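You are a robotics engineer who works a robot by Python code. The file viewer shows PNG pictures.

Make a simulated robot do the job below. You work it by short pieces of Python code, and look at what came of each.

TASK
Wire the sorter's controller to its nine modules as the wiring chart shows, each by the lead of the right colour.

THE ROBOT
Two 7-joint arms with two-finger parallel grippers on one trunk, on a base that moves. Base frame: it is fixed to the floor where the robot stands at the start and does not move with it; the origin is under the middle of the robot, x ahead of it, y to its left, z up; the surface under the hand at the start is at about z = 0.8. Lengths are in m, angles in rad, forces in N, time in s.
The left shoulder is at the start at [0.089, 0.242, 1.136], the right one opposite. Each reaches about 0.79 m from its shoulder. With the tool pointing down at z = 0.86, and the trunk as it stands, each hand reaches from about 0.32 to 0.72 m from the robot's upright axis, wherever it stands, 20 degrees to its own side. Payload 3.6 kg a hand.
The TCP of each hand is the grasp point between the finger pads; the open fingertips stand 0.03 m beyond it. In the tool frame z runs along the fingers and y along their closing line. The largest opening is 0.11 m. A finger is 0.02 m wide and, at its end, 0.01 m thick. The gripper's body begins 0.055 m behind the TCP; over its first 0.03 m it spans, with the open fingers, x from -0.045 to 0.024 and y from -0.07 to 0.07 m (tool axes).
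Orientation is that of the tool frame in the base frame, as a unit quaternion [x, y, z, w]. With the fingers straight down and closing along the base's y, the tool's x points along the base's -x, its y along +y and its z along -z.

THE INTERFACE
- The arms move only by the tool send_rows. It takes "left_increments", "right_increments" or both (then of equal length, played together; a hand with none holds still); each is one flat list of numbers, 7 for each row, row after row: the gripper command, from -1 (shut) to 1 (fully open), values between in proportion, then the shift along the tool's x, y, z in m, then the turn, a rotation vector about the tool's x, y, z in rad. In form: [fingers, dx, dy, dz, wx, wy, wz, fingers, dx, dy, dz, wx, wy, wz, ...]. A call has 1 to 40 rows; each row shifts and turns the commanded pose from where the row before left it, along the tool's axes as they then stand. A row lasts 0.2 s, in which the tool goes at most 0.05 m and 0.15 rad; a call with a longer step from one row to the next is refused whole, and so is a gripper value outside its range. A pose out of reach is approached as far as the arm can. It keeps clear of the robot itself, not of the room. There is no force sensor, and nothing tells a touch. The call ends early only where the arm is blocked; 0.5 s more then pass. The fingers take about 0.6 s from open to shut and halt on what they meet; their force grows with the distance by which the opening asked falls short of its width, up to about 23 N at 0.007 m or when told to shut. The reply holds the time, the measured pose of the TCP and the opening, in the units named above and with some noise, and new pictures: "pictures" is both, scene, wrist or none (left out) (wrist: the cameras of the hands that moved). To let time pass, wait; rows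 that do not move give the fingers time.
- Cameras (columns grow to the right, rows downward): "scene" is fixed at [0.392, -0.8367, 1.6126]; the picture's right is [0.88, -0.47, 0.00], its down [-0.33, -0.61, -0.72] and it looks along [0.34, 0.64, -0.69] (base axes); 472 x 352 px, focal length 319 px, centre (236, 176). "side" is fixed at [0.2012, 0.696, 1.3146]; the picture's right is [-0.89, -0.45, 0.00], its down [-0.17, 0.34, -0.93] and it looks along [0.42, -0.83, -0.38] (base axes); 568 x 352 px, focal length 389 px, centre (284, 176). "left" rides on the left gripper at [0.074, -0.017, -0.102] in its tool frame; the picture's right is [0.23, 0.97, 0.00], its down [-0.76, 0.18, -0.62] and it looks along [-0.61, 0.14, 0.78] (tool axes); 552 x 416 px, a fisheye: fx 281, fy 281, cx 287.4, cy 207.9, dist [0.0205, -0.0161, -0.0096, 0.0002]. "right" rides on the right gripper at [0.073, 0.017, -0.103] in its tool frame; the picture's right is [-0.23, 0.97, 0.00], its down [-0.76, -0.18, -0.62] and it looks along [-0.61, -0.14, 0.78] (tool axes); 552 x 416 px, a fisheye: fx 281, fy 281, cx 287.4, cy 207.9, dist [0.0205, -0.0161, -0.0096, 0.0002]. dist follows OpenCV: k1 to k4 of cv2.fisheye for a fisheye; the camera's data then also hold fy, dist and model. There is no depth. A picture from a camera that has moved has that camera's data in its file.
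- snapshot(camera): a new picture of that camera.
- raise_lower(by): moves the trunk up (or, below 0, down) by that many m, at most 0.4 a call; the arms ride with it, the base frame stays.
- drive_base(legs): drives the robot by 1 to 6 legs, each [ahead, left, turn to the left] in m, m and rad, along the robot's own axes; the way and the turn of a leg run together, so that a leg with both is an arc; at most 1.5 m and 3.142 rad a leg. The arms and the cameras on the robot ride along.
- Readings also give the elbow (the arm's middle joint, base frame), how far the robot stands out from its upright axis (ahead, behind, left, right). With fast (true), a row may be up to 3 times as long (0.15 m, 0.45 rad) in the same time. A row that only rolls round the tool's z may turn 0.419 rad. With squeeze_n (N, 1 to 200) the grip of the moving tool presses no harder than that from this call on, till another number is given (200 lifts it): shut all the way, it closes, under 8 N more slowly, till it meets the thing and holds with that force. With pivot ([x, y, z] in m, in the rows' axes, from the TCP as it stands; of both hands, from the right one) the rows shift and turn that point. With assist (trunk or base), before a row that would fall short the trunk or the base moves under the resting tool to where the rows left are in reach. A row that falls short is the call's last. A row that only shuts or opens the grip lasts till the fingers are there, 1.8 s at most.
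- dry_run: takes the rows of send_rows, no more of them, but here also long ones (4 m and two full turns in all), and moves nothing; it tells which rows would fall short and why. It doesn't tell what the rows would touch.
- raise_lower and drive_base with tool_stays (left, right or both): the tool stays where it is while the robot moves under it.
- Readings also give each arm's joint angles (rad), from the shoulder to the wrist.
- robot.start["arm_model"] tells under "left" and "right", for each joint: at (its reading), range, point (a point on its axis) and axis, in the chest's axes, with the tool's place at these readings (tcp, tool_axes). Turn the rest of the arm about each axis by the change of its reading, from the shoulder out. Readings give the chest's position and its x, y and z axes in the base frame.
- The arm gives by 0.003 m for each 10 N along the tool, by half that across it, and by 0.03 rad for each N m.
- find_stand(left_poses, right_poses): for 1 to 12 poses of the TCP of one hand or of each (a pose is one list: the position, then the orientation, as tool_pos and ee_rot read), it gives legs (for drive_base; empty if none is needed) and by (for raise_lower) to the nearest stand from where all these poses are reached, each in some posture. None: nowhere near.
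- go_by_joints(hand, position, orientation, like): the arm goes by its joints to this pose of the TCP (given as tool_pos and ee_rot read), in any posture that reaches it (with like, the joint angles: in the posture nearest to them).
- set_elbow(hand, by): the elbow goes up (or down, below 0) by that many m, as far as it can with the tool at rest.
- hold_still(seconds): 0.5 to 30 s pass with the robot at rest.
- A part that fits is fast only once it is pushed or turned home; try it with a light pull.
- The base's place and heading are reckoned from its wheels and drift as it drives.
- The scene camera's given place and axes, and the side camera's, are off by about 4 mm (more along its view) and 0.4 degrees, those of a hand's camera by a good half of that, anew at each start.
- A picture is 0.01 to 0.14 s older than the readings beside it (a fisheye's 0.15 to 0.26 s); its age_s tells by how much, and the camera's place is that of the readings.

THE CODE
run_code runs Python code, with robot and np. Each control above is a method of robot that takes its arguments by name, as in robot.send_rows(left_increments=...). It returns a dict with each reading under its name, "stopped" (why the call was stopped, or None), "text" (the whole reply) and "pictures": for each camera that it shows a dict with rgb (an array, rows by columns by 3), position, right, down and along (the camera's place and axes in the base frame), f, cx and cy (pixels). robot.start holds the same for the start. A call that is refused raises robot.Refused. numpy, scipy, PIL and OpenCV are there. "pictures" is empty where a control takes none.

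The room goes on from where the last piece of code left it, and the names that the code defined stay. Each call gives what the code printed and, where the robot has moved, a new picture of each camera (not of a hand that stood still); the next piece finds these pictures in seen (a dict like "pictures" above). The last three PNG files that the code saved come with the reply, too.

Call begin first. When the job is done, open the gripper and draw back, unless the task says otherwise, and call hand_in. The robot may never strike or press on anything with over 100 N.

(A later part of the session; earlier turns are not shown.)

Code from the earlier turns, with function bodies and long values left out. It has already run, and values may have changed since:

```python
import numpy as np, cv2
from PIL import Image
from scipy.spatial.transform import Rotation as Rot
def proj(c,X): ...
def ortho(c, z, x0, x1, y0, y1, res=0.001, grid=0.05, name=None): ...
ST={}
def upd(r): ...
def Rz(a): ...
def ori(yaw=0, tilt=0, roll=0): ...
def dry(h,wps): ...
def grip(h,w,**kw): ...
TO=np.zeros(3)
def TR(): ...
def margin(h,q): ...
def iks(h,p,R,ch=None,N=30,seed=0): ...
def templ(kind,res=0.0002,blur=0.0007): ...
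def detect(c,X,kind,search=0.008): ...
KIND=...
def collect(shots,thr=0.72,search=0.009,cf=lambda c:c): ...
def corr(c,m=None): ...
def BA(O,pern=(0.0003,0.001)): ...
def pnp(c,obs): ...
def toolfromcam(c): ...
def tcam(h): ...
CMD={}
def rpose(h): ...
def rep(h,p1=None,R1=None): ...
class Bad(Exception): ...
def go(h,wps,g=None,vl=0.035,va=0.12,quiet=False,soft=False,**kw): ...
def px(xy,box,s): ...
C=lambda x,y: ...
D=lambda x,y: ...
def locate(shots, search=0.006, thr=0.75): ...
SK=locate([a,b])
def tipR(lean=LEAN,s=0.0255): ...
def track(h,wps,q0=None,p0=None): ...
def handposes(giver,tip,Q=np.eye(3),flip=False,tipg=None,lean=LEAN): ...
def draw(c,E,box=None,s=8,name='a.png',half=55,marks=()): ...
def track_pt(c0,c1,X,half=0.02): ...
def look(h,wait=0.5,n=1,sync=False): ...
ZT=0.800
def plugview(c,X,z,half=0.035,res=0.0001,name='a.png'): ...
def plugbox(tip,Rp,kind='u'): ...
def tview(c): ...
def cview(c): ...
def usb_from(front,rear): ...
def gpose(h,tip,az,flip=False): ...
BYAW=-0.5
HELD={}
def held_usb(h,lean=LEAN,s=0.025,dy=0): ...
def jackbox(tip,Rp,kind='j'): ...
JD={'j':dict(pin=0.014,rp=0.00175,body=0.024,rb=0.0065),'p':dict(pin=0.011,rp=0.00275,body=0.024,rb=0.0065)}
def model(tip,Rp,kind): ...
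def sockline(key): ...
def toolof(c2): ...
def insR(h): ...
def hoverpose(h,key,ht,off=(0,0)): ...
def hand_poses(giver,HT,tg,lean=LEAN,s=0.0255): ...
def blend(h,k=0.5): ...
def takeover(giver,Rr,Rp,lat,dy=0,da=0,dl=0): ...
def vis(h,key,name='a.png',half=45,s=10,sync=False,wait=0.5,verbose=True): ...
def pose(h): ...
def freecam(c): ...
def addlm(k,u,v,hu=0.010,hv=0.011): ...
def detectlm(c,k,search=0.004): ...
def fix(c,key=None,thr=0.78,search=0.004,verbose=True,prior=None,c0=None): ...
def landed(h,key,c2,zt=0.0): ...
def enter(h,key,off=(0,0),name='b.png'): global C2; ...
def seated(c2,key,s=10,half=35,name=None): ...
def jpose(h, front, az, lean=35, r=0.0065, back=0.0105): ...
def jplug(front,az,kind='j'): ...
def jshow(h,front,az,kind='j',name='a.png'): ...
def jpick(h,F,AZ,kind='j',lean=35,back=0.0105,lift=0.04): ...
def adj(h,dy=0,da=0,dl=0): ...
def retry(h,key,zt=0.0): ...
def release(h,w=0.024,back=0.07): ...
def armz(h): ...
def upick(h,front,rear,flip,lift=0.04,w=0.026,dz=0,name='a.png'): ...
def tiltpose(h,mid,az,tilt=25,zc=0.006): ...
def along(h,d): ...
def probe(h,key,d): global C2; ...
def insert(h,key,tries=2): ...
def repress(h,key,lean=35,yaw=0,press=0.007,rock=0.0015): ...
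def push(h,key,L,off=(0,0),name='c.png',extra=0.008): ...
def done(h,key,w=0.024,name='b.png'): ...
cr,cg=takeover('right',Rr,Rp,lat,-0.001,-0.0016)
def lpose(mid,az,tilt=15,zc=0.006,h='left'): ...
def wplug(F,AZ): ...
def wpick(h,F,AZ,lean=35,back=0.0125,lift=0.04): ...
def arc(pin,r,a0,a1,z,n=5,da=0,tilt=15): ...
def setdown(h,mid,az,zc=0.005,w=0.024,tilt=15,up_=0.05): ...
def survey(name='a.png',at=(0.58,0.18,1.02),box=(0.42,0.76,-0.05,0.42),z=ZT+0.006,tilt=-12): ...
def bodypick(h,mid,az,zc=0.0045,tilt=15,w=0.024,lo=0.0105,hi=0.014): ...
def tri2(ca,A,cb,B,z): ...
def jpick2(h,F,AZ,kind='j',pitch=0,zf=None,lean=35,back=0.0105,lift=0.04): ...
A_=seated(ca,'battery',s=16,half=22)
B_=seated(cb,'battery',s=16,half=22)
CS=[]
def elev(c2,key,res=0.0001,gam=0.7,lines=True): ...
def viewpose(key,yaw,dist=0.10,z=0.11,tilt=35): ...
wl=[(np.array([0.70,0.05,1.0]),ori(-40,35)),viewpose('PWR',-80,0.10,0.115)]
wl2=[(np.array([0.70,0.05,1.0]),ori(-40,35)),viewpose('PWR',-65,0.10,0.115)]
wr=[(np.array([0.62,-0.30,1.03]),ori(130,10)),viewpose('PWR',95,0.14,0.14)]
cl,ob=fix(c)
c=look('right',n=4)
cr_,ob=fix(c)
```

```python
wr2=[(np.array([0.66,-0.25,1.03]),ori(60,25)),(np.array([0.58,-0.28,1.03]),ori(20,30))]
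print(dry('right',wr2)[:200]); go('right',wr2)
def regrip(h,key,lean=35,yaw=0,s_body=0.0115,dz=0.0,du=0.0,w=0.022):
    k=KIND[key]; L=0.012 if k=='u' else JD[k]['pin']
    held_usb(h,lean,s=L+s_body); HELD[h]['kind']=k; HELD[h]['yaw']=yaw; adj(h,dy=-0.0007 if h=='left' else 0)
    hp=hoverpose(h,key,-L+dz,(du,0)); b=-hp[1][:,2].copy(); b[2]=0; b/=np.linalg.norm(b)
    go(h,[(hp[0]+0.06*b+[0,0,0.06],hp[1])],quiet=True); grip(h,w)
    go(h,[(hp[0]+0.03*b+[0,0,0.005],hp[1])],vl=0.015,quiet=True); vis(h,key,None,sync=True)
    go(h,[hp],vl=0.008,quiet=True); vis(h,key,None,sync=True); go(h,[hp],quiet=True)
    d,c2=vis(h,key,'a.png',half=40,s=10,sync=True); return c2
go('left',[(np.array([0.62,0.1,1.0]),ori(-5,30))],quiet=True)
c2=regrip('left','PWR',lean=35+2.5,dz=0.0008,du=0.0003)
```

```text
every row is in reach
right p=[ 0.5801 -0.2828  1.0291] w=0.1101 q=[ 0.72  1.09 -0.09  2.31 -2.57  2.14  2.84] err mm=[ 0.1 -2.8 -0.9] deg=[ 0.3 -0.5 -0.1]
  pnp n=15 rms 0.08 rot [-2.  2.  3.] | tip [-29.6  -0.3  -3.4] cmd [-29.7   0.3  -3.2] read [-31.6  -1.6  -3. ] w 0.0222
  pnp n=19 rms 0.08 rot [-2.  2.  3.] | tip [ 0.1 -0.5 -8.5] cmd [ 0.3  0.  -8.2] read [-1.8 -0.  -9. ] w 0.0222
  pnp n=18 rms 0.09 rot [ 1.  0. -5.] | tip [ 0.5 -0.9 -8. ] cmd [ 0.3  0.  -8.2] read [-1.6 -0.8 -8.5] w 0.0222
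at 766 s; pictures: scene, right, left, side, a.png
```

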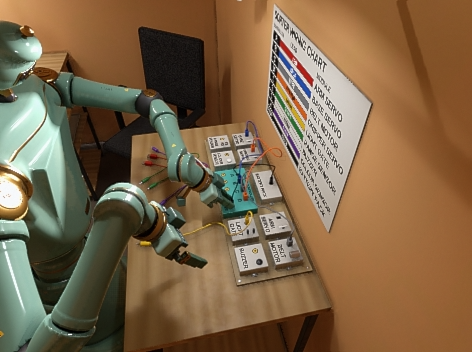

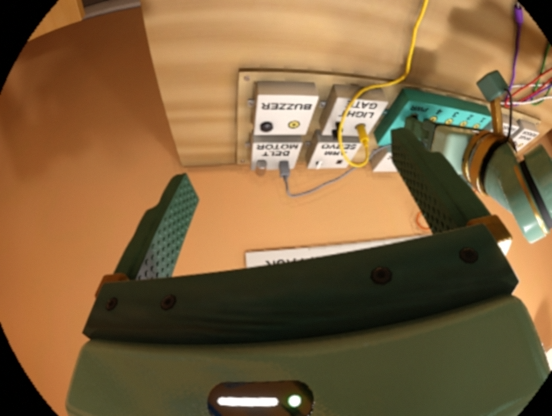

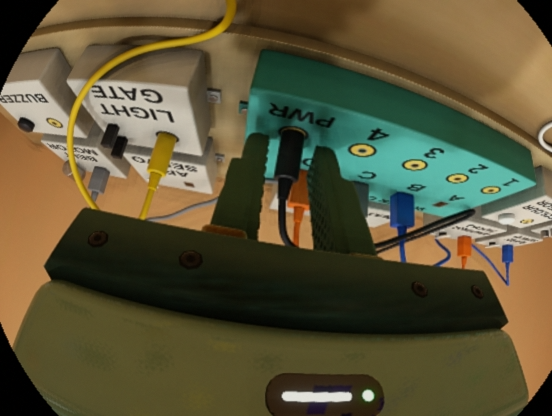

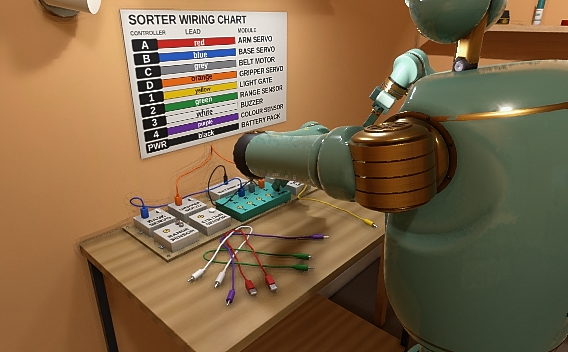

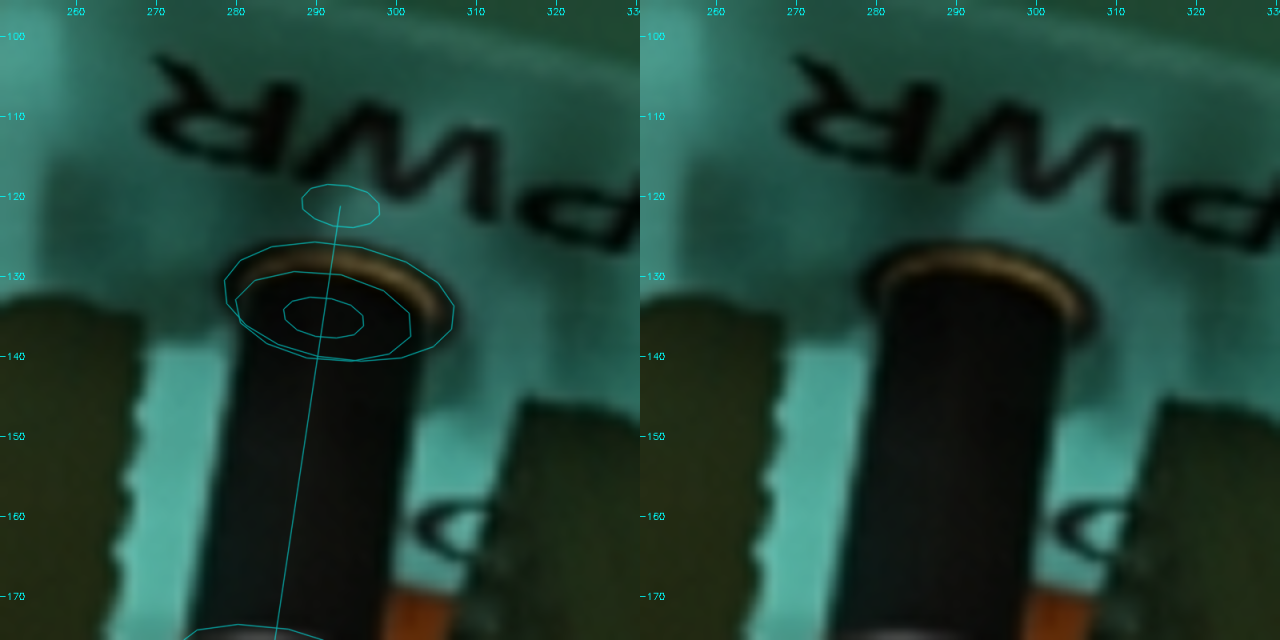

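```python
go('left',[hoverpose('left','PWR',-0.008,(0.0004,0))],vl=0.002,quiet=True)
grip('left',0); d0,c2=vis('left','PWR',None,sync=True); E0=elev(c2,'PWR')
HELD['left']['lean']=40.5
go('left',[hoverpose('left','PWR',d0[2]-0.001,(0,0))],vl=0.002,va=0.02,quiet=True); d,c2=vis('left','PWR',None); E1=elev(c2,'PWR')
go('left',[hoverpose('left','PWR',d0[2]-0.005,(0,0))],vl=0.0015,quiet=True); d,c2=vis('left','PWR',None)
go('left',[hoverpose('left','PWR',d0[2]-0.009,(0,0))],vl=0.0015,quiet=True); d,c2=vis('left','PWR',None); E2=elev(c2,'PWR')
go('left',[hoverpose('left','PWR',d[2]-0.0005,(d[0],d[1]))],vl=0.002,quiet=True); d,c2=vis('left','PWR',None); E3=elev(c2,'PWR')
grip('left',0.022); d,c2=vis('left','PWR',None,sync=True); E4=elev(c2,'PWR')
Image.fromarray(np.hstack([E0,E1,E2,E3,E4])).save('a.png')
```

```text
pnp n=18 rms 0.08 rot [-0.  2.  3.] | tip [ 0.8  0.5 -8.4] cmd [ 0.4  0.  -8. ] read [-1.3  0.4 -8.7] w 0.0119
  pnp n=15 rms 0.07 rot [-4. -0. -2.] | tip [ 1.   0.4 -8.3] cmd [ 0.   0.  -9.4] read [-0.8  0.1 -8.3] w 0.0118
  pnp n=15 rms 0.08 rot [-11.  -0.  -1.] | tip [ 1.   0.1 -8.6] cmd [  0.    0.  -13.4] read [-0.9  0.7 -8.5] w 0.0118
  pnp n=15 rms 0.08 rot [-20.  -1.  -4.] | tip [ 1.  -0.1 -8.7] cmd [  0.    0.  -17.4] read [-0.3 -0.3 -8.7] w 0.0118
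  pnp n=17 rms 0.09 rot [-4.  1. -1.] | tip [ 1.  -0.1 -8.7] cmd [ 1.  -0.1 -9.2] read [-0.3 -0.3 -9.1] w 0.0118
  pnp n=16 rms 0.10 rot [-3.  1. -0.] | tip [ 0.9  0.6 -9.9] cmd [ 1.  -0.1 -9.2] read [ -1.7  -0.2 -10. ] w 0.0217
at 775 s; pictures: scene, left, side, a.png
```

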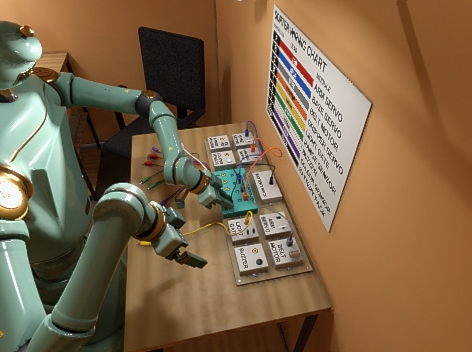

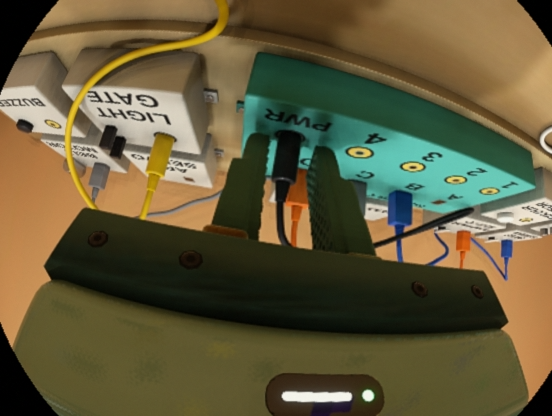

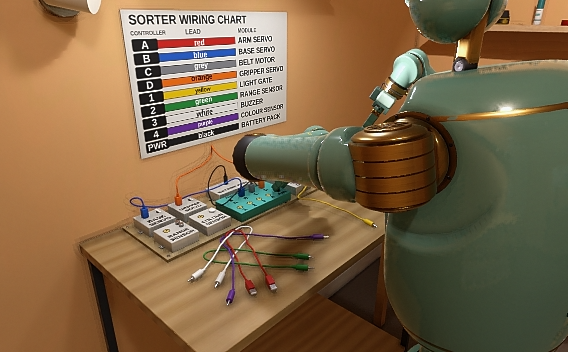

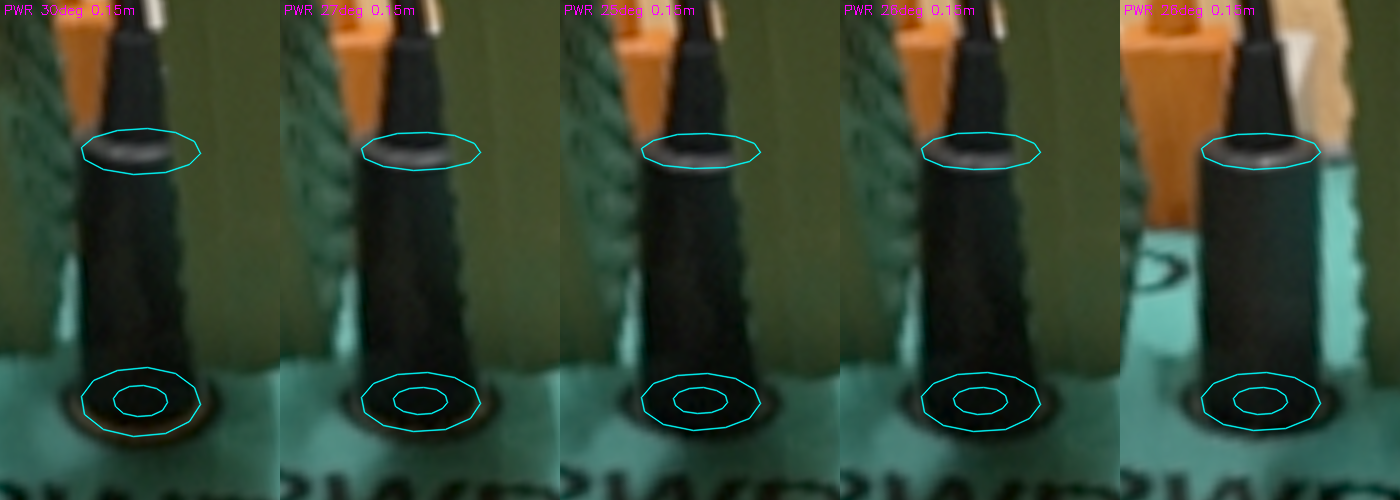

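```python
release('left',0.022); HELD.pop('left',None)
c=look('left',n=3); c2,ob=fix(c); E=[elev(c2,k) for k in('PWR','light')]
grip('left',0.08); go('left',[(np.array([0.68,0.04,0.95]),ori(0,35))],quiet=True)
c=look('left',n=4); c2,ob=fix(c); E+=[elev(c2,k) for k in('B','C','D')]; CA=c2
Image.fromarray(np.hstack(E)).save('b.png')
ortho(c2,0.8385,0.70,0.88,-0.07,0.16,0.00025,grid=0.02,name='c.png')
tip,az=usb_from((0.4615,0.2605),(0.483,0.249)); p,RG,Rp,tg=gpose('left',tip,az,False); print(az)
w=[(np.array([0.56,0.2,0.98]),ori(-20,10)),(p+[0,0,0.05],RG)]
print(dry('left',w+[(p,RG)])[:300])
grip('left',0.04); go('left',w); blend('left')
c=cview(look('left',n=2)); plugview(c,(0.48,0.27),ZT+0.015,half=0.04)
```

```text
pnp n=14 rms 0.07 rot [-1.  1. -1.] |  pnp n=17 rms 0.06 rot [-1. -2. -5.] |151.8583987677382
left hand would fall short: row 2 (row 2: joint 4 at its end (1 is at the shoulder); short by 0.008 m and 0.017 rad; another posture of the arm reaches the last pose; with assist the robot looks for a place from which the rows are in reach)
NOTE ['left hand out of reach, approached as far as the arm can: row 11 (row 11: joint 4 at its end (1 is at the shoulder); short by 0.011 m and 0.017 rad)']
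left p=[0.4595 0.2578 0.8867] w=0.0402 q=[ 1.54  1.07 -1.59  2.51  1.9  -1.84  1.55] err mm=[ 3.9 -4.5  5.5] deg=[-0.4 -0.5  0.6]
Traceback (most recent call last):
  File "code135", line 11, in <module>
    grip('left',0.04); go('left',w); blend('left')
                       ~~^^^^^^^^^^
Bad: move fell short
at 783 s; pictures: scene, left, side, b.png, c.png
```

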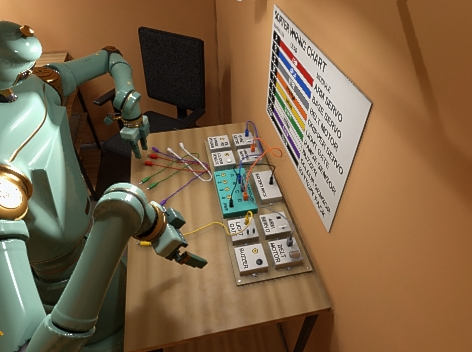

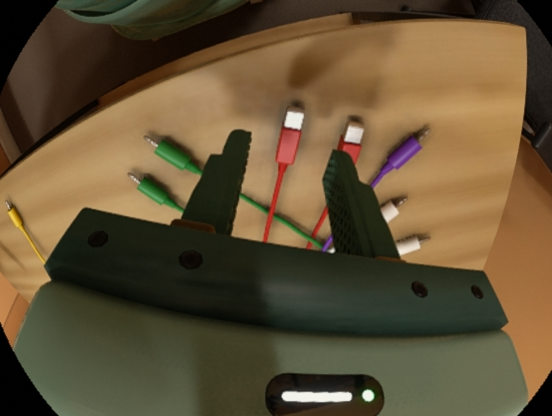

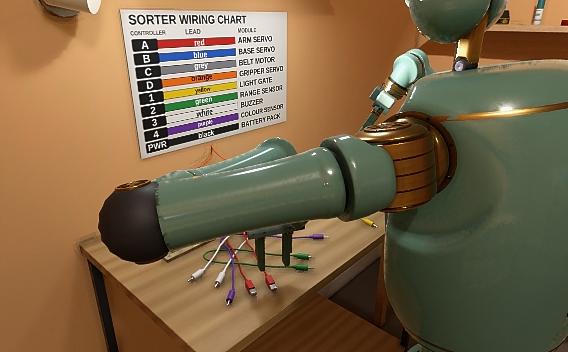

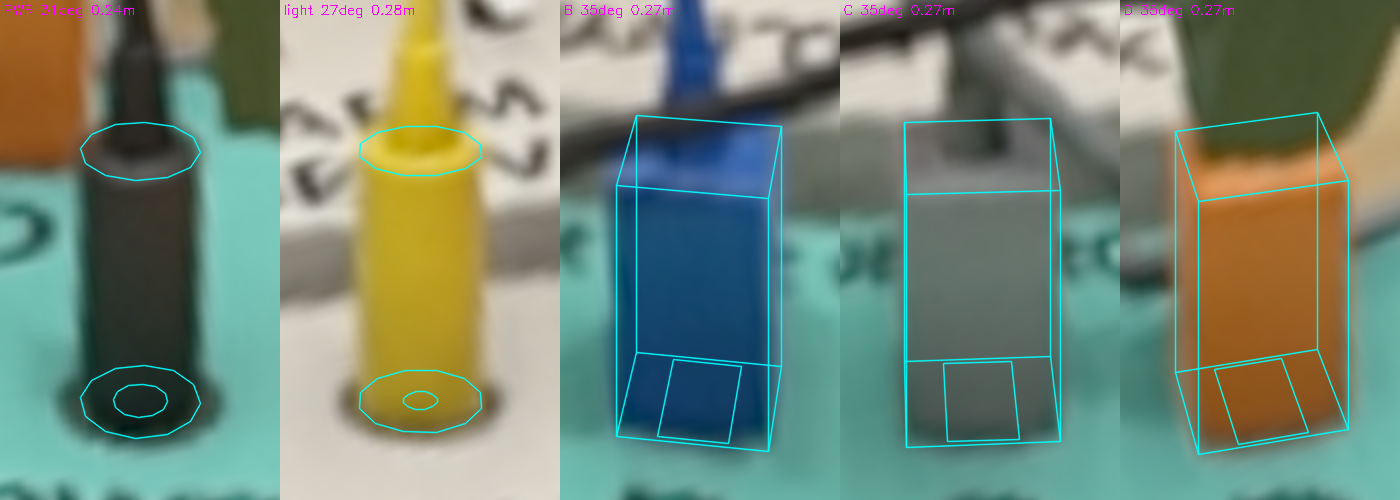

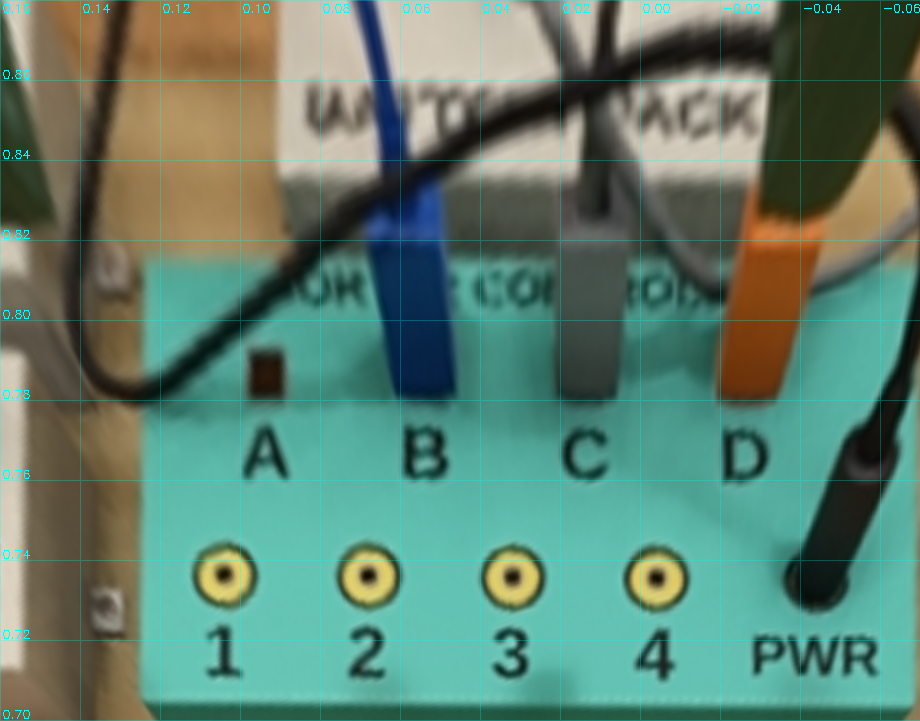

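```python
def sgo(h,wps,**kw):
    r=dry(h,wps)
    if 'every row' not in r: raise Bad('dry: '+r)
    return go(h,wps,**kw)
print({k:v for k,v in ST.items() if 'chest' in k or 'trunk' in k})
c=cview(look('left',n=3)); plugview(c,(0.48,0.27),ZT+0.015,half=0.04)
for z in(0.03,0.02,0.01,0):
    print(z,dry('left',[(p+[0,0,z],RG)])[:160])
```

```text
{'trunk travel left (down, up)': [-0.253, 0.51], 'chest position': [0.2062, -0.0177, 1.1401], 'chest axes': [[0.9429, -0.2715, -0.1927], [0.2767, 0.9609, 0.0], [0.1852, -0.0534, 0.9813]]}
0.03 every row is in reach
0.02 every row is in reach
0.01 every row is in reach
0 every row is in reach
at 784 s; pictures: scene, side, a.png
```

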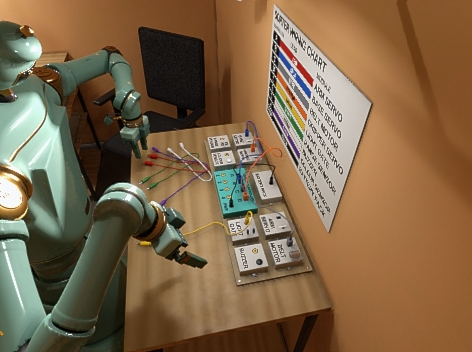

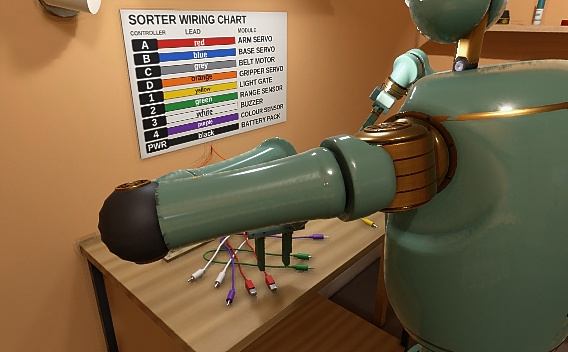

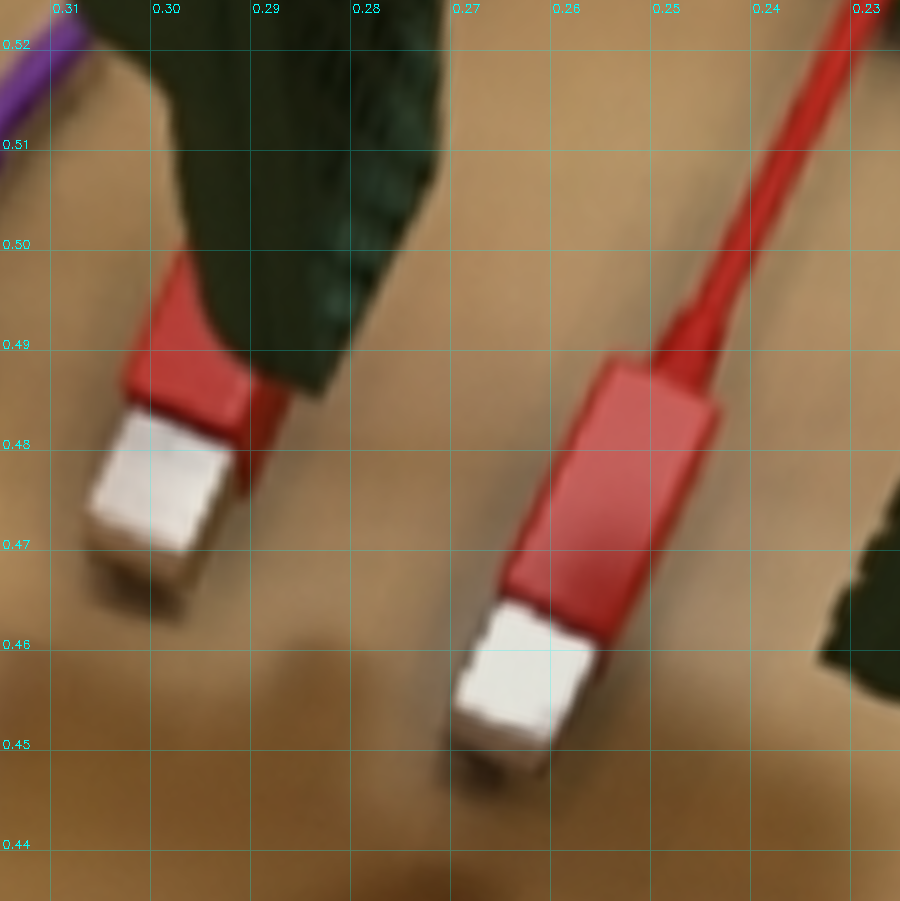

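```python
go('left',[(p+[0.003,0,0.028],RG)],quiet=True); blend('left')
c=cview(look('left',n=2)); plugview(c,(0.47,0.26),ZT+0.015,half=0.025,name='b.png')
tg=upick('left',(0.4640,0.2595),(0.4865,0.2485),False,lift=0.028); print(tg)
```

```text
blend left [ 2.5 -0.7  0.9] [-5.4  2.   1.6]
az 153.946504689509
at pick [ 0.7 -0.  -1.1] [ 0.5  1.7 -1.6]
width 0.0121
[0.006  0.0012 0.0237]
at 791 s; pictures: scene, left, side, b.png, a.png
```

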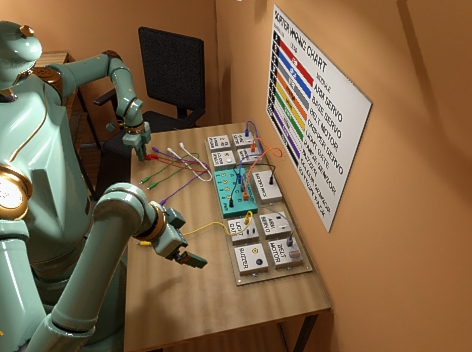

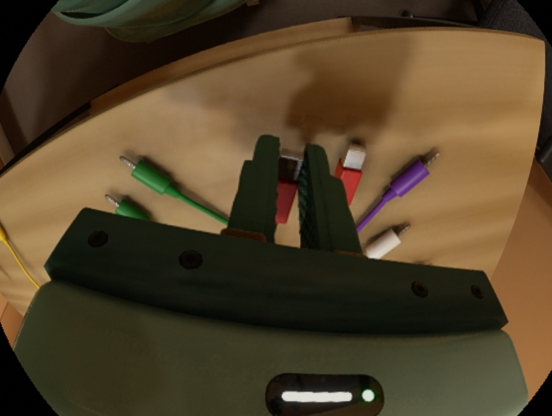

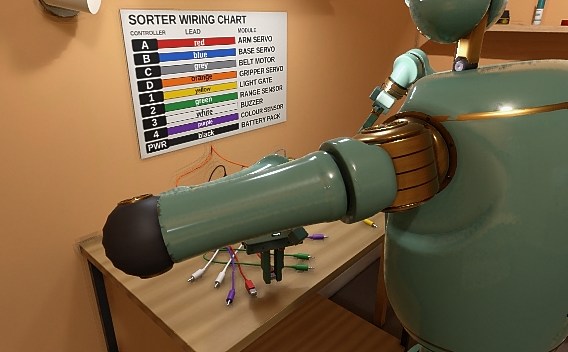

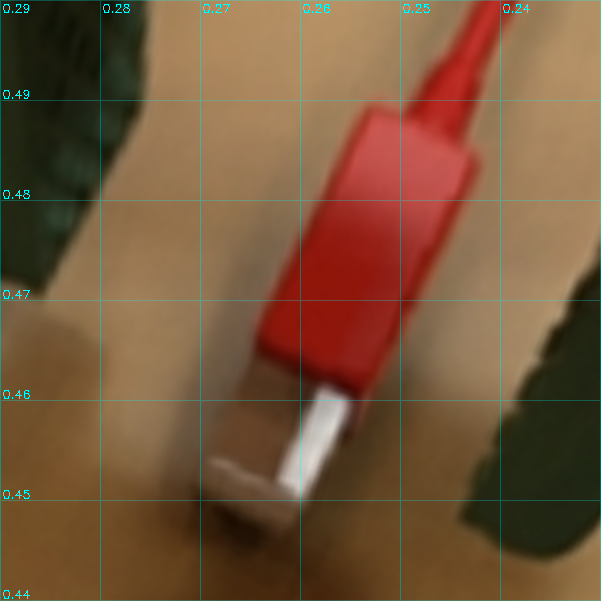

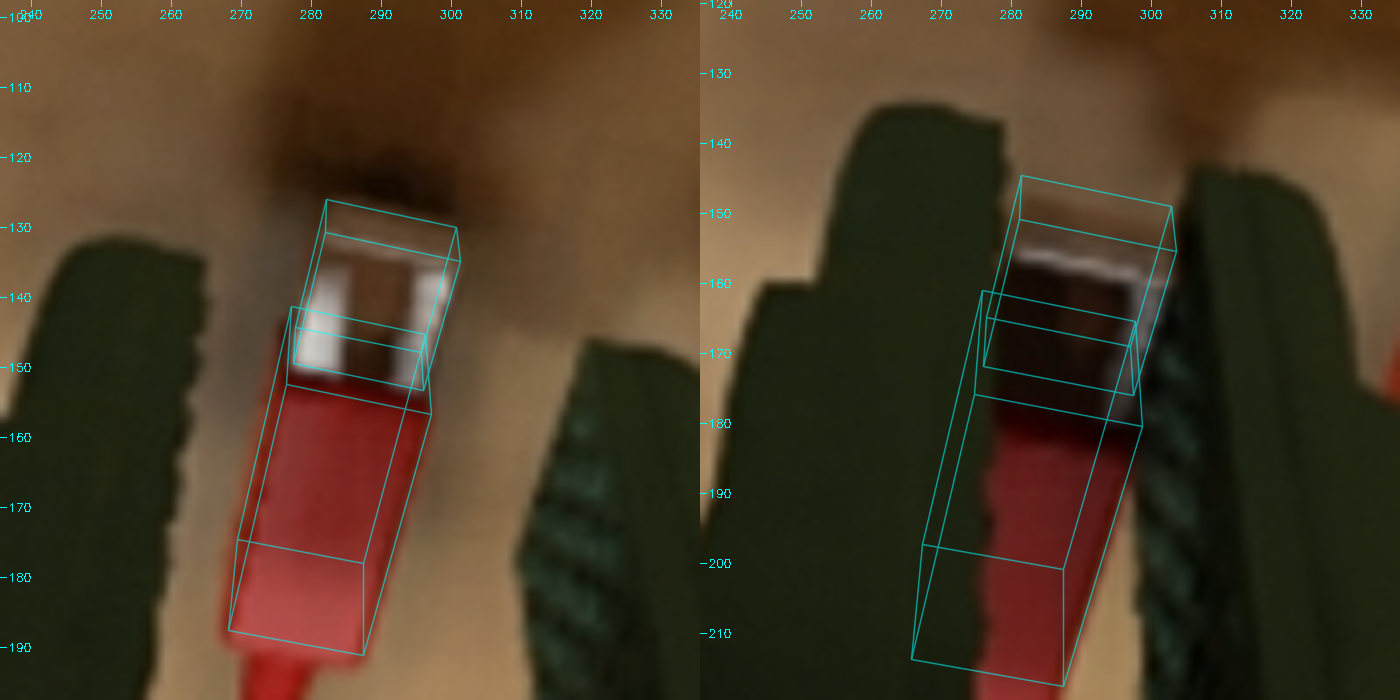

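```python
tg=tg+np.array([-0.001,0,-0.0012])
HT=np.array([0.60,0.10,0.965])
G,Rr,Rp,lat=hand_poses('left',HT,tg)
pre=(Rr[0]+0.055*lat-0.004*Rp[:,0],Rr[1])
p,R=pose('left')
w1=[(p+[0.04,-0.03,0.02],R),(np.array([0.55,0.17,0.93]),ori(-35,5)),G]
w2=[(np.array([0.58,-0.14,1.03]),ori(20,30)),(pre[0]+[-0.02,-0.04,0],pre[1]),pre]
print(dry('left',w1)[:300]); 
sgo('left',w1,vl=0.025); blend('left'); go('left',[G],quiet=True)
grip('right',0.034); sgo('right',w2); blend('right'); go('right',[pre],quiet=True)
c=cview(look('right',n=2)); cg=look('left',n=2)
A_=draw(c,plugbox(HT,Rp),None,7,None,50); B_=draw(tview(cg),plugbox(tg,G[1].T@Rp),None,7,None,50)
Image.fromarray(np.hstack([A_,B_])).save('a.png')
```

```text
every row is in reach
left p=[0.5985 0.1124 0.983 ] w=0.0121 q=[ 1.28  0.82 -1.05  2.13  1.81 -1.28  0.58] err mm=[ 0.1 -0.2 -1.2] deg=[-0.2 -0.1 -0. ]
  blend left [ 1.  -1.  -1.2] [-2.8  0.3 -2.3]
Traceback (most recent call last):
  File "code138", line 11, in <module>
    grip('right',0.034); sgo('right',w2); blend('right'); go('right',[pre],quiet=True)
                         ~~~^^^^^^^^^^^^
  File "code136", line 4, in sgo
    if 'every row' not in r: raise Bad('dry: '+r)
                             ^^^^^^^^^^^^^^^^^^^^
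Bad: dry: right hand would fall short: row 1, 2, 3 (row 1: joint 5, 7 at its end (1 is at the shoulder); short by 0.035 m and 0.0 rad; another posture of the arm reaches the last pose; with assist the robot looks for a place from which the rows are in reach)
at 798 s; pictures: scene, right, left, side
```

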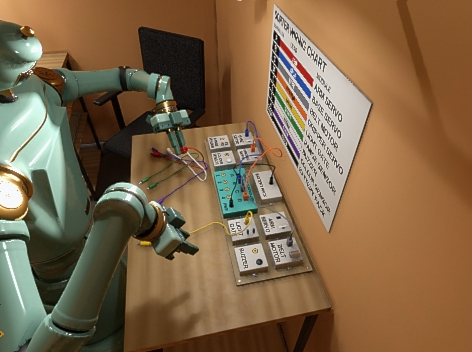

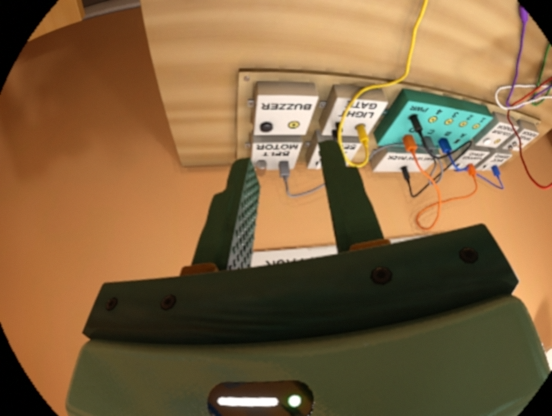

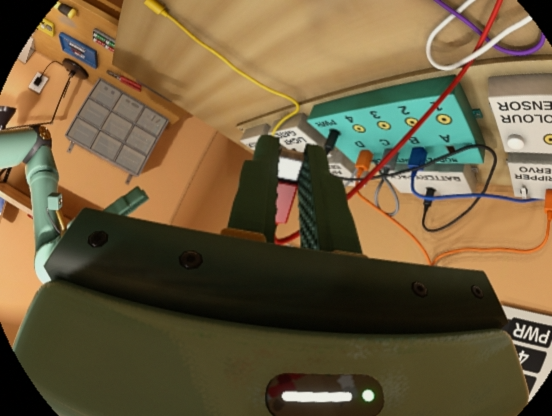

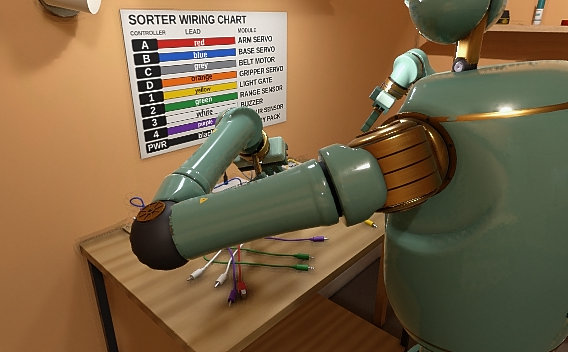

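```python
def tobase(p,R): return (TR()@np.array(p)+TO).tolist(), Rot.from_matrix(TR()@R).as_quat().tolist()
sgo('right',[(np.array([0.58,-0.31,1.08]),ori(25,30))])
P_,Q_=tobase((0.58,-0.29,1.08),ori(20,30))
r=robot.go_by_joints(hand='right',position=P_,orientation=Q_,like=[1.7,0.8,-1.4,2.0,-1.8,1.8,-1.7]); upd(r); CMD['right']=None
print(r['stopped']); rep('right')
print(dry('right',w2)[:300])
```

```text
right p=[ 0.5774 -0.3132  1.0783] w=0.0341 q=[ 0.84  1.18 -0.05  2.19 -2.41  2.18  2.65] err mm=[-2.6 -3.2 -1.7] deg=[ 0.4 -0.1  0. ]
None
right p=[ 0.5791 -0.2902  1.0793] w=0.0341 q=[-0.11  1.78  0.62  2.24  2.1  -1.43  0.87]
every row is in reach
at 810 s; pictures: scene, right, side
```

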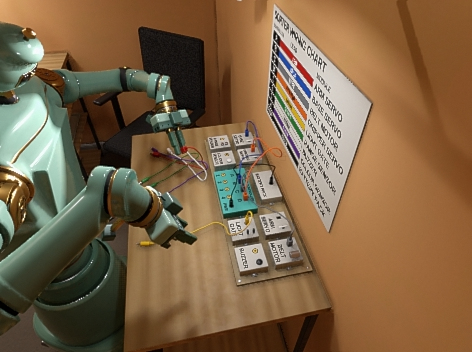

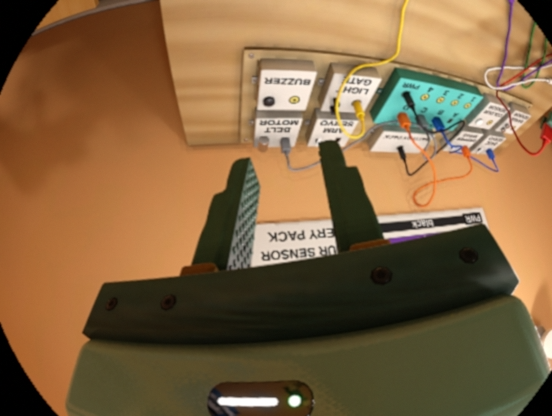

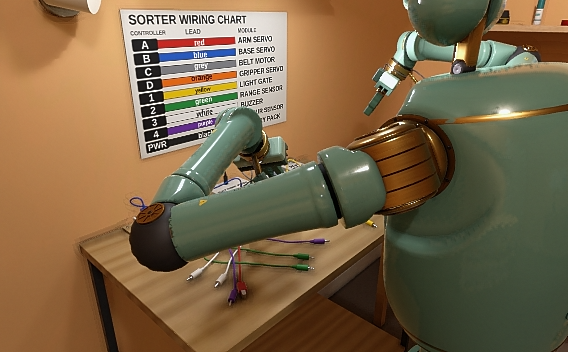

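```python
held_usb('right')
print(dry('right',w2+[Rr,(np.array([0.68,0.05,1.0]),ori(0,35)),hoverpose('right','A',0.03),hoverpose('right','A',-0.02)])[:400])
print(dry('right',[(np.array([0.70,-0.12,1.03]),ori(0,35)),hoverpose('right','arm',0.06),hoverpose('right','arm',-0.02)])[:400])
print([ (k,v) for k,v in ST.items() if 'elbow' in k])
print([j['range'] for j in robot.start['arm_model']['right']['joints']] if 'joints' in robot.start['arm_model']['right'] else robot.start['arm_model']['right'])
```

```text
right hand would fall short: row 4, 5, 6, 7 (row 4: joint 1, 2 at its end (1 is at the shoulder); short by 0.016 m and 0.0 rad; another posture of the arm reaches the last pose; with assist the robot looks for a place from which the rows are in reach)
right hand would fall short: row 2, 3 (row 2: joint 1, 2 at its end (1 is at the shoulder); short by 0.09 m and 0.0 rad; another posture of the arm reaches the last pose; with assist the robot looks for a place from which the rows are in reach)
[('left_elbow', [0.5552, 0.3553, 1.0369]), ('right_elbow', [0.1214, -0.5579, 1.1992])]
{'at': [2.38325, 0.66759, -1.74097, 1.78739, -1.75755, 2.07659, -2.73807], 'range': [[-1.15192, 2.96706], [-0.40143, 2.56563], [-2.56563, 2.56563], [0.03491, 2.51327], [-2.86234, 2.86234], [-2.86234, 2.86234], [-3.00197, 3.00197]], 'point': [[0.0193, -0.1737, 0.0002], [0.0193, -0.2417, 0.0002], [0.0698, -0.2996, 0.0536], [0.2035, -0.4123, 0.1877], [0.2604, -0.3431, 0.2241], [0.3414, -0.169, 0.2626], [0.352, -0.169, 0.2086]], 'axis': [[0.0, -1.0, 0.0], [0.7263, 0.0, -0.6873], [0.5398, -0.6191, 0.5704], [-0.6438, 0.133, 0.7536], [0.4137, 0.889, 0.1965], [-0.2374, 0.7961, -0.5566], [0.193, -0.0002, -0.9812]], 'slides': [False, False, False, False, False, False, False], 'tcp': [0.3781, -0.1691, 0.0761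], 'tool_axes': [[-0.9812, -0.0004, -0.193], [-0.0003, 1.0, -0.0003], [0.193, -0.0002, -0.9812]]}
at 810 s; pictures: scene, side
```

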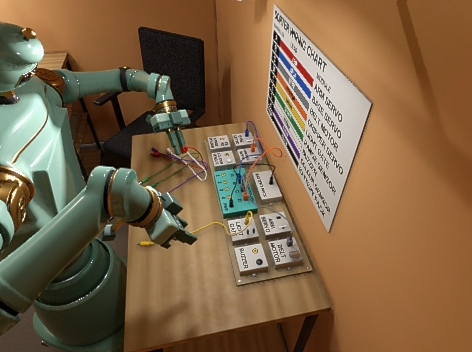

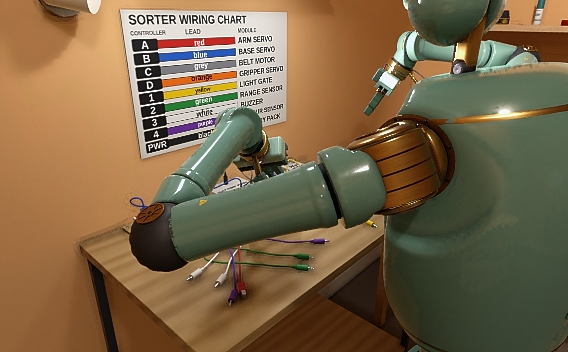

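```python
for P_,R_ in(((0.62,-0.20,1.06),ori(0,35)),((0.58,-0.29,1.08),ori(20,30))):
    s=iks('right',np.array(P_),R_,N=40); print(P_)
    for x in s[:14]: print(np.round(x,2) if not isinstance(x,tuple) else x)
```

```text
(0.62, -0.2, 1.06)
[ 2.26  1.05 -1.81  2.3  -2.33  1.62 -2.35]
[ 1.83  1.05 -1.32  2.3   1.83 -1.91  1.82]
(0.58, -0.29, 1.08)
[ 0.21  2.05  0.15  2.24  2.14 -1.05  0.67]
[ 1.86  1.43 -1.24  2.24  2.12 -1.71  1.  ]
[ 1.13  1.29 -0.41  2.24 -2.29  2.01  2.95]
at 810 s; pictures: none, as the robot has not moved
```

```python
s=iks('right',np.array((0.62,-0.22,1.11)),ori(-5,30),N=40); print([np.round(x,2) for x in s])
cand=[x for x in s if x[4]<0 and x[5]>0 and x[6]<0]
assert cand
P_,Q_=tobase((0.62,-0.22,1.11),ori(-5,30))
r=robot.go_by_joints(hand='right',position=P_,orientation=Q_,like=[float(v) for v in cand[0]]); upd(r); CMD['right']=None
print(r['stopped']); rep('right')
w2=[(np.array([0.59,-0.12,1.03]),ori(10,30)),(pre[0]+[-0.02,-0.04,0],pre[1]),pre]
print(dry('right',w2+[Rr,(np.array([0.68,0.05,1.0]),ori(0,35)),hoverpose('right','A',0.03),hoverpose('right','A',-0.02)])[:400])
print(dry('right',[(np.array([0.70,-0.12,1.03]),ori(0,35)),hoverpose('right','arm',0.06),hoverpose('right','arm',-0.02)])[:400])
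```

```text
[array([ 2.38,  1.03, -1.77,  2.16, -2.18,  1.79, -2.5 ]), array([ 2.14,  1.04, -1.49,  2.16,  2.11, -1.97,  1.83])]
None
right p=[ 0.6215 -0.2208  1.1095] w=0.0341 q=[-0.8   2.1   1.39  2.17 -2.19  1.78 -2.5 ]
right hand would fall short: row 4, 5, 6, 7 (row 4: joint 1, 2 at its end (1 is at the shoulder); short by 0.015 m and 0.0 rad; another posture of the arm reaches the last pose; with assist the robot looks for a place from which the rows are in reach)
right hand would fall short: row 2, 3 (row 2: joint 1, 2 at its end (1 is at the shoulder); short by 0.091 m and 0.0 rad; another posture of the arm reaches the last pose; with assist the robot looks for a place from which the rows are in reach)
at 816 s; pictures: scene, right, side
```

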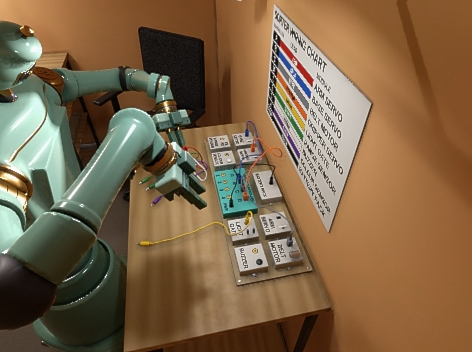

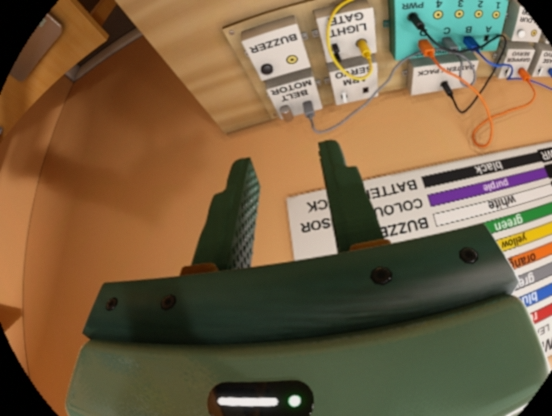

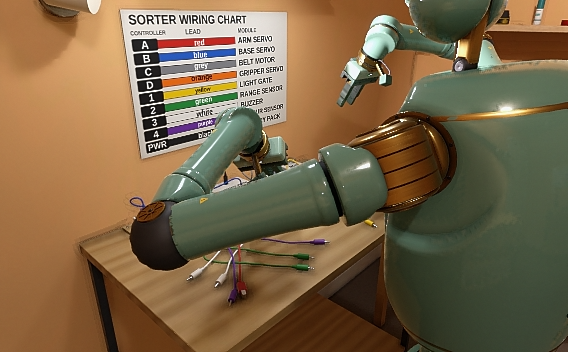

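```python
Pq=np.array((0.60,-0.36,1.10)); Rq=ori(-35,25)
sgo('right',[(Pq,Rq)])
q=np.array(ST['right_joint angles']); like=q.copy(); like[0]+=np.pi; like[1]=np.pi-q[1]; like[2]-=np.pi; print(like)
P_,Q_=tobase(Pq+[0.005,0.005,0],Rq)
r=robot.go_by_joints(hand='right',position=P_,orientation=Q_,like=[float(v) for v in like]); upd(r); CMD['right']=None
print(r['stopped']); rep('right')
```

```text
right p=[ 0.5968 -0.3565  1.1028] w=0.0341 q=[-0.6   1.88  1.17  2.07 -2.34  2.07 -2.5 ] err mm=[-3.2  3.5  2.8] deg=[ 0.   0.1 -0.1]
[ 2.5426  1.2636 -1.9726  2.072  -2.34    2.066  -2.499 ]
None
right p=[ 0.6042 -0.3557  1.1006] w=0.0341 q=[ 2.46  1.25 -1.92  2.05 -2.35  2.05 -2.5 ]
at 823 s; pictures: scene, right, side
```

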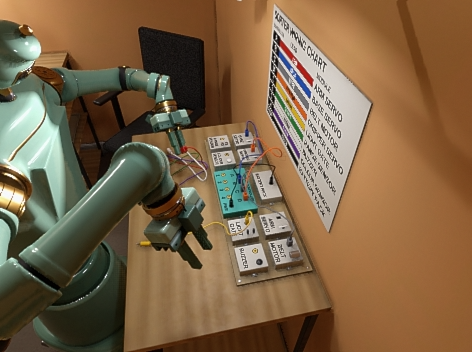

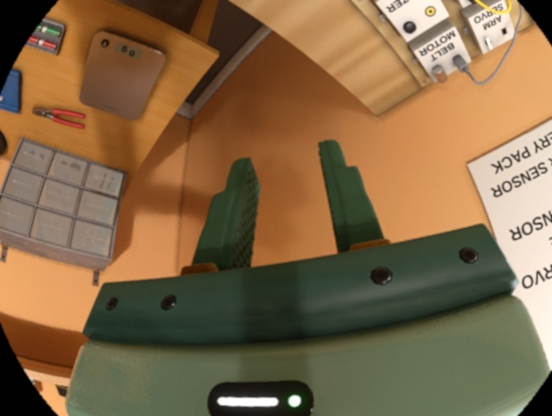

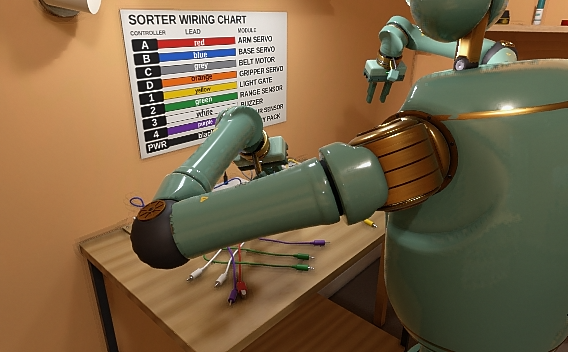

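```python
w2=[(np.array([0.60,-0.14,1.04]),ori(0,32)),(pre[0]+[-0.02,-0.04,0],pre[1]),pre]
print(dry('right',w2+[Rr,(np.array([0.68,0.05,1.0]),ori(0,35)),hoverpose('right','A',0.03),hoverpose('right','A',-0.02)])[:400])
sgo('right',w2); blend('right'); go('right',[pre],quiet=True); blend('left'); go('left',[G],quiet=True)
c=cview(look('right',n=2)); cg=look('left',n=2)
A_=draw(c,plugbox(HT,Rp),None,7,None,50); B_=draw(tview(cg),plugbox(tg,G[1].T@Rp),None,7,None,50)
Image.fromarray(np.hstack([A_,B_])).save('a.png')
```

```text
every row is in reach
right p=[0.57   0.0358 1.0187] w=0.0341 q=[ 1.71  0.69 -1.46  2.11 -1.78  0.98 -2.15] err mm=[3.8 0.2 0.3] deg=[ 0.  -0.2 -0.4]
  blend right [4.4 1.6 0.5] [ 0.9 -3.6 -9.8]
  blend left [ 1.6 -0.2  0.5] [ 4.5  0.2 -4.2]
at 829 s; pictures: scene, right, side, a.png
```

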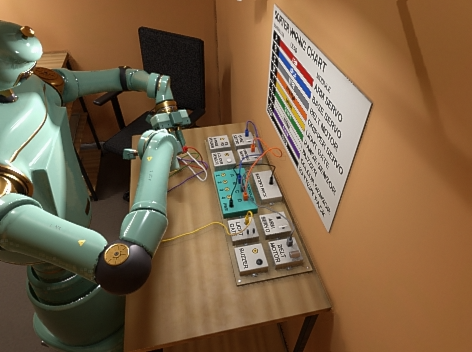

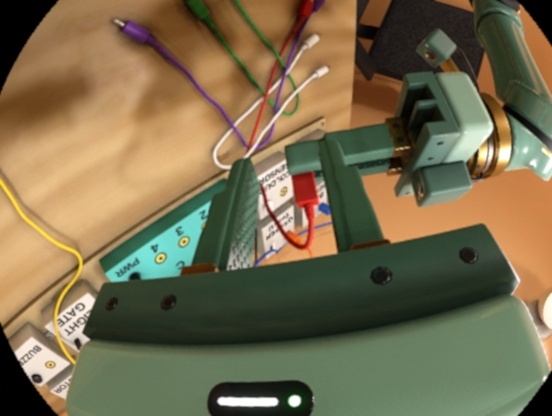

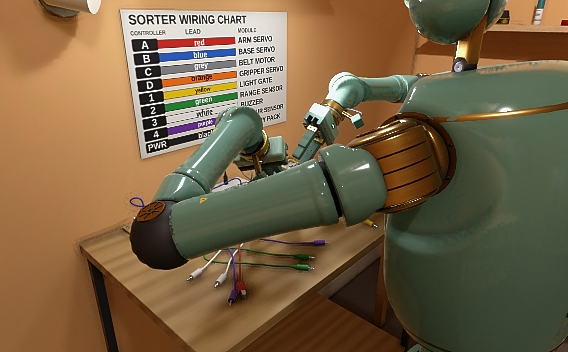

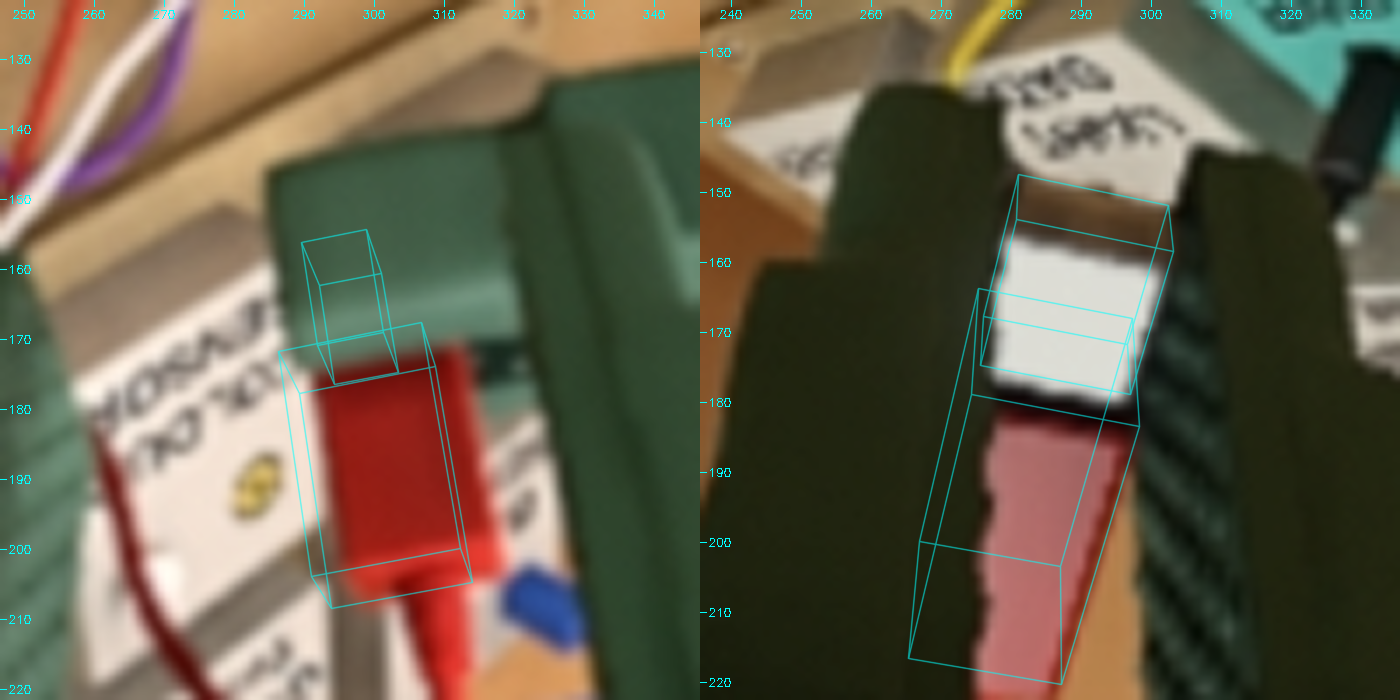

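```python
def checkho(rv,Rr,Rp,lat,HT,dy,da,dist=0.03):
    a_=Rp[:,0]; off=Rr[1][:,1]*dy+a_*da
    go(rv,[(Rr[0]+off+dist*lat-0.005*a_,Rr[1])],vl=0.012,quiet=True)
    c=cview(look(rv,n=2)); draw(c,plugbox(HT+off,Rp),None,9,'a.png',50)
blend('right',0.5); checkho('right',Rr,Rp,lat,HT,0.0032,0.001)
```

```text
blend right [ 0.9  0.1 -1.1] [-0.6 -4.3 -1.8]
at 831 s; pictures: scene, right, side, a.png
```

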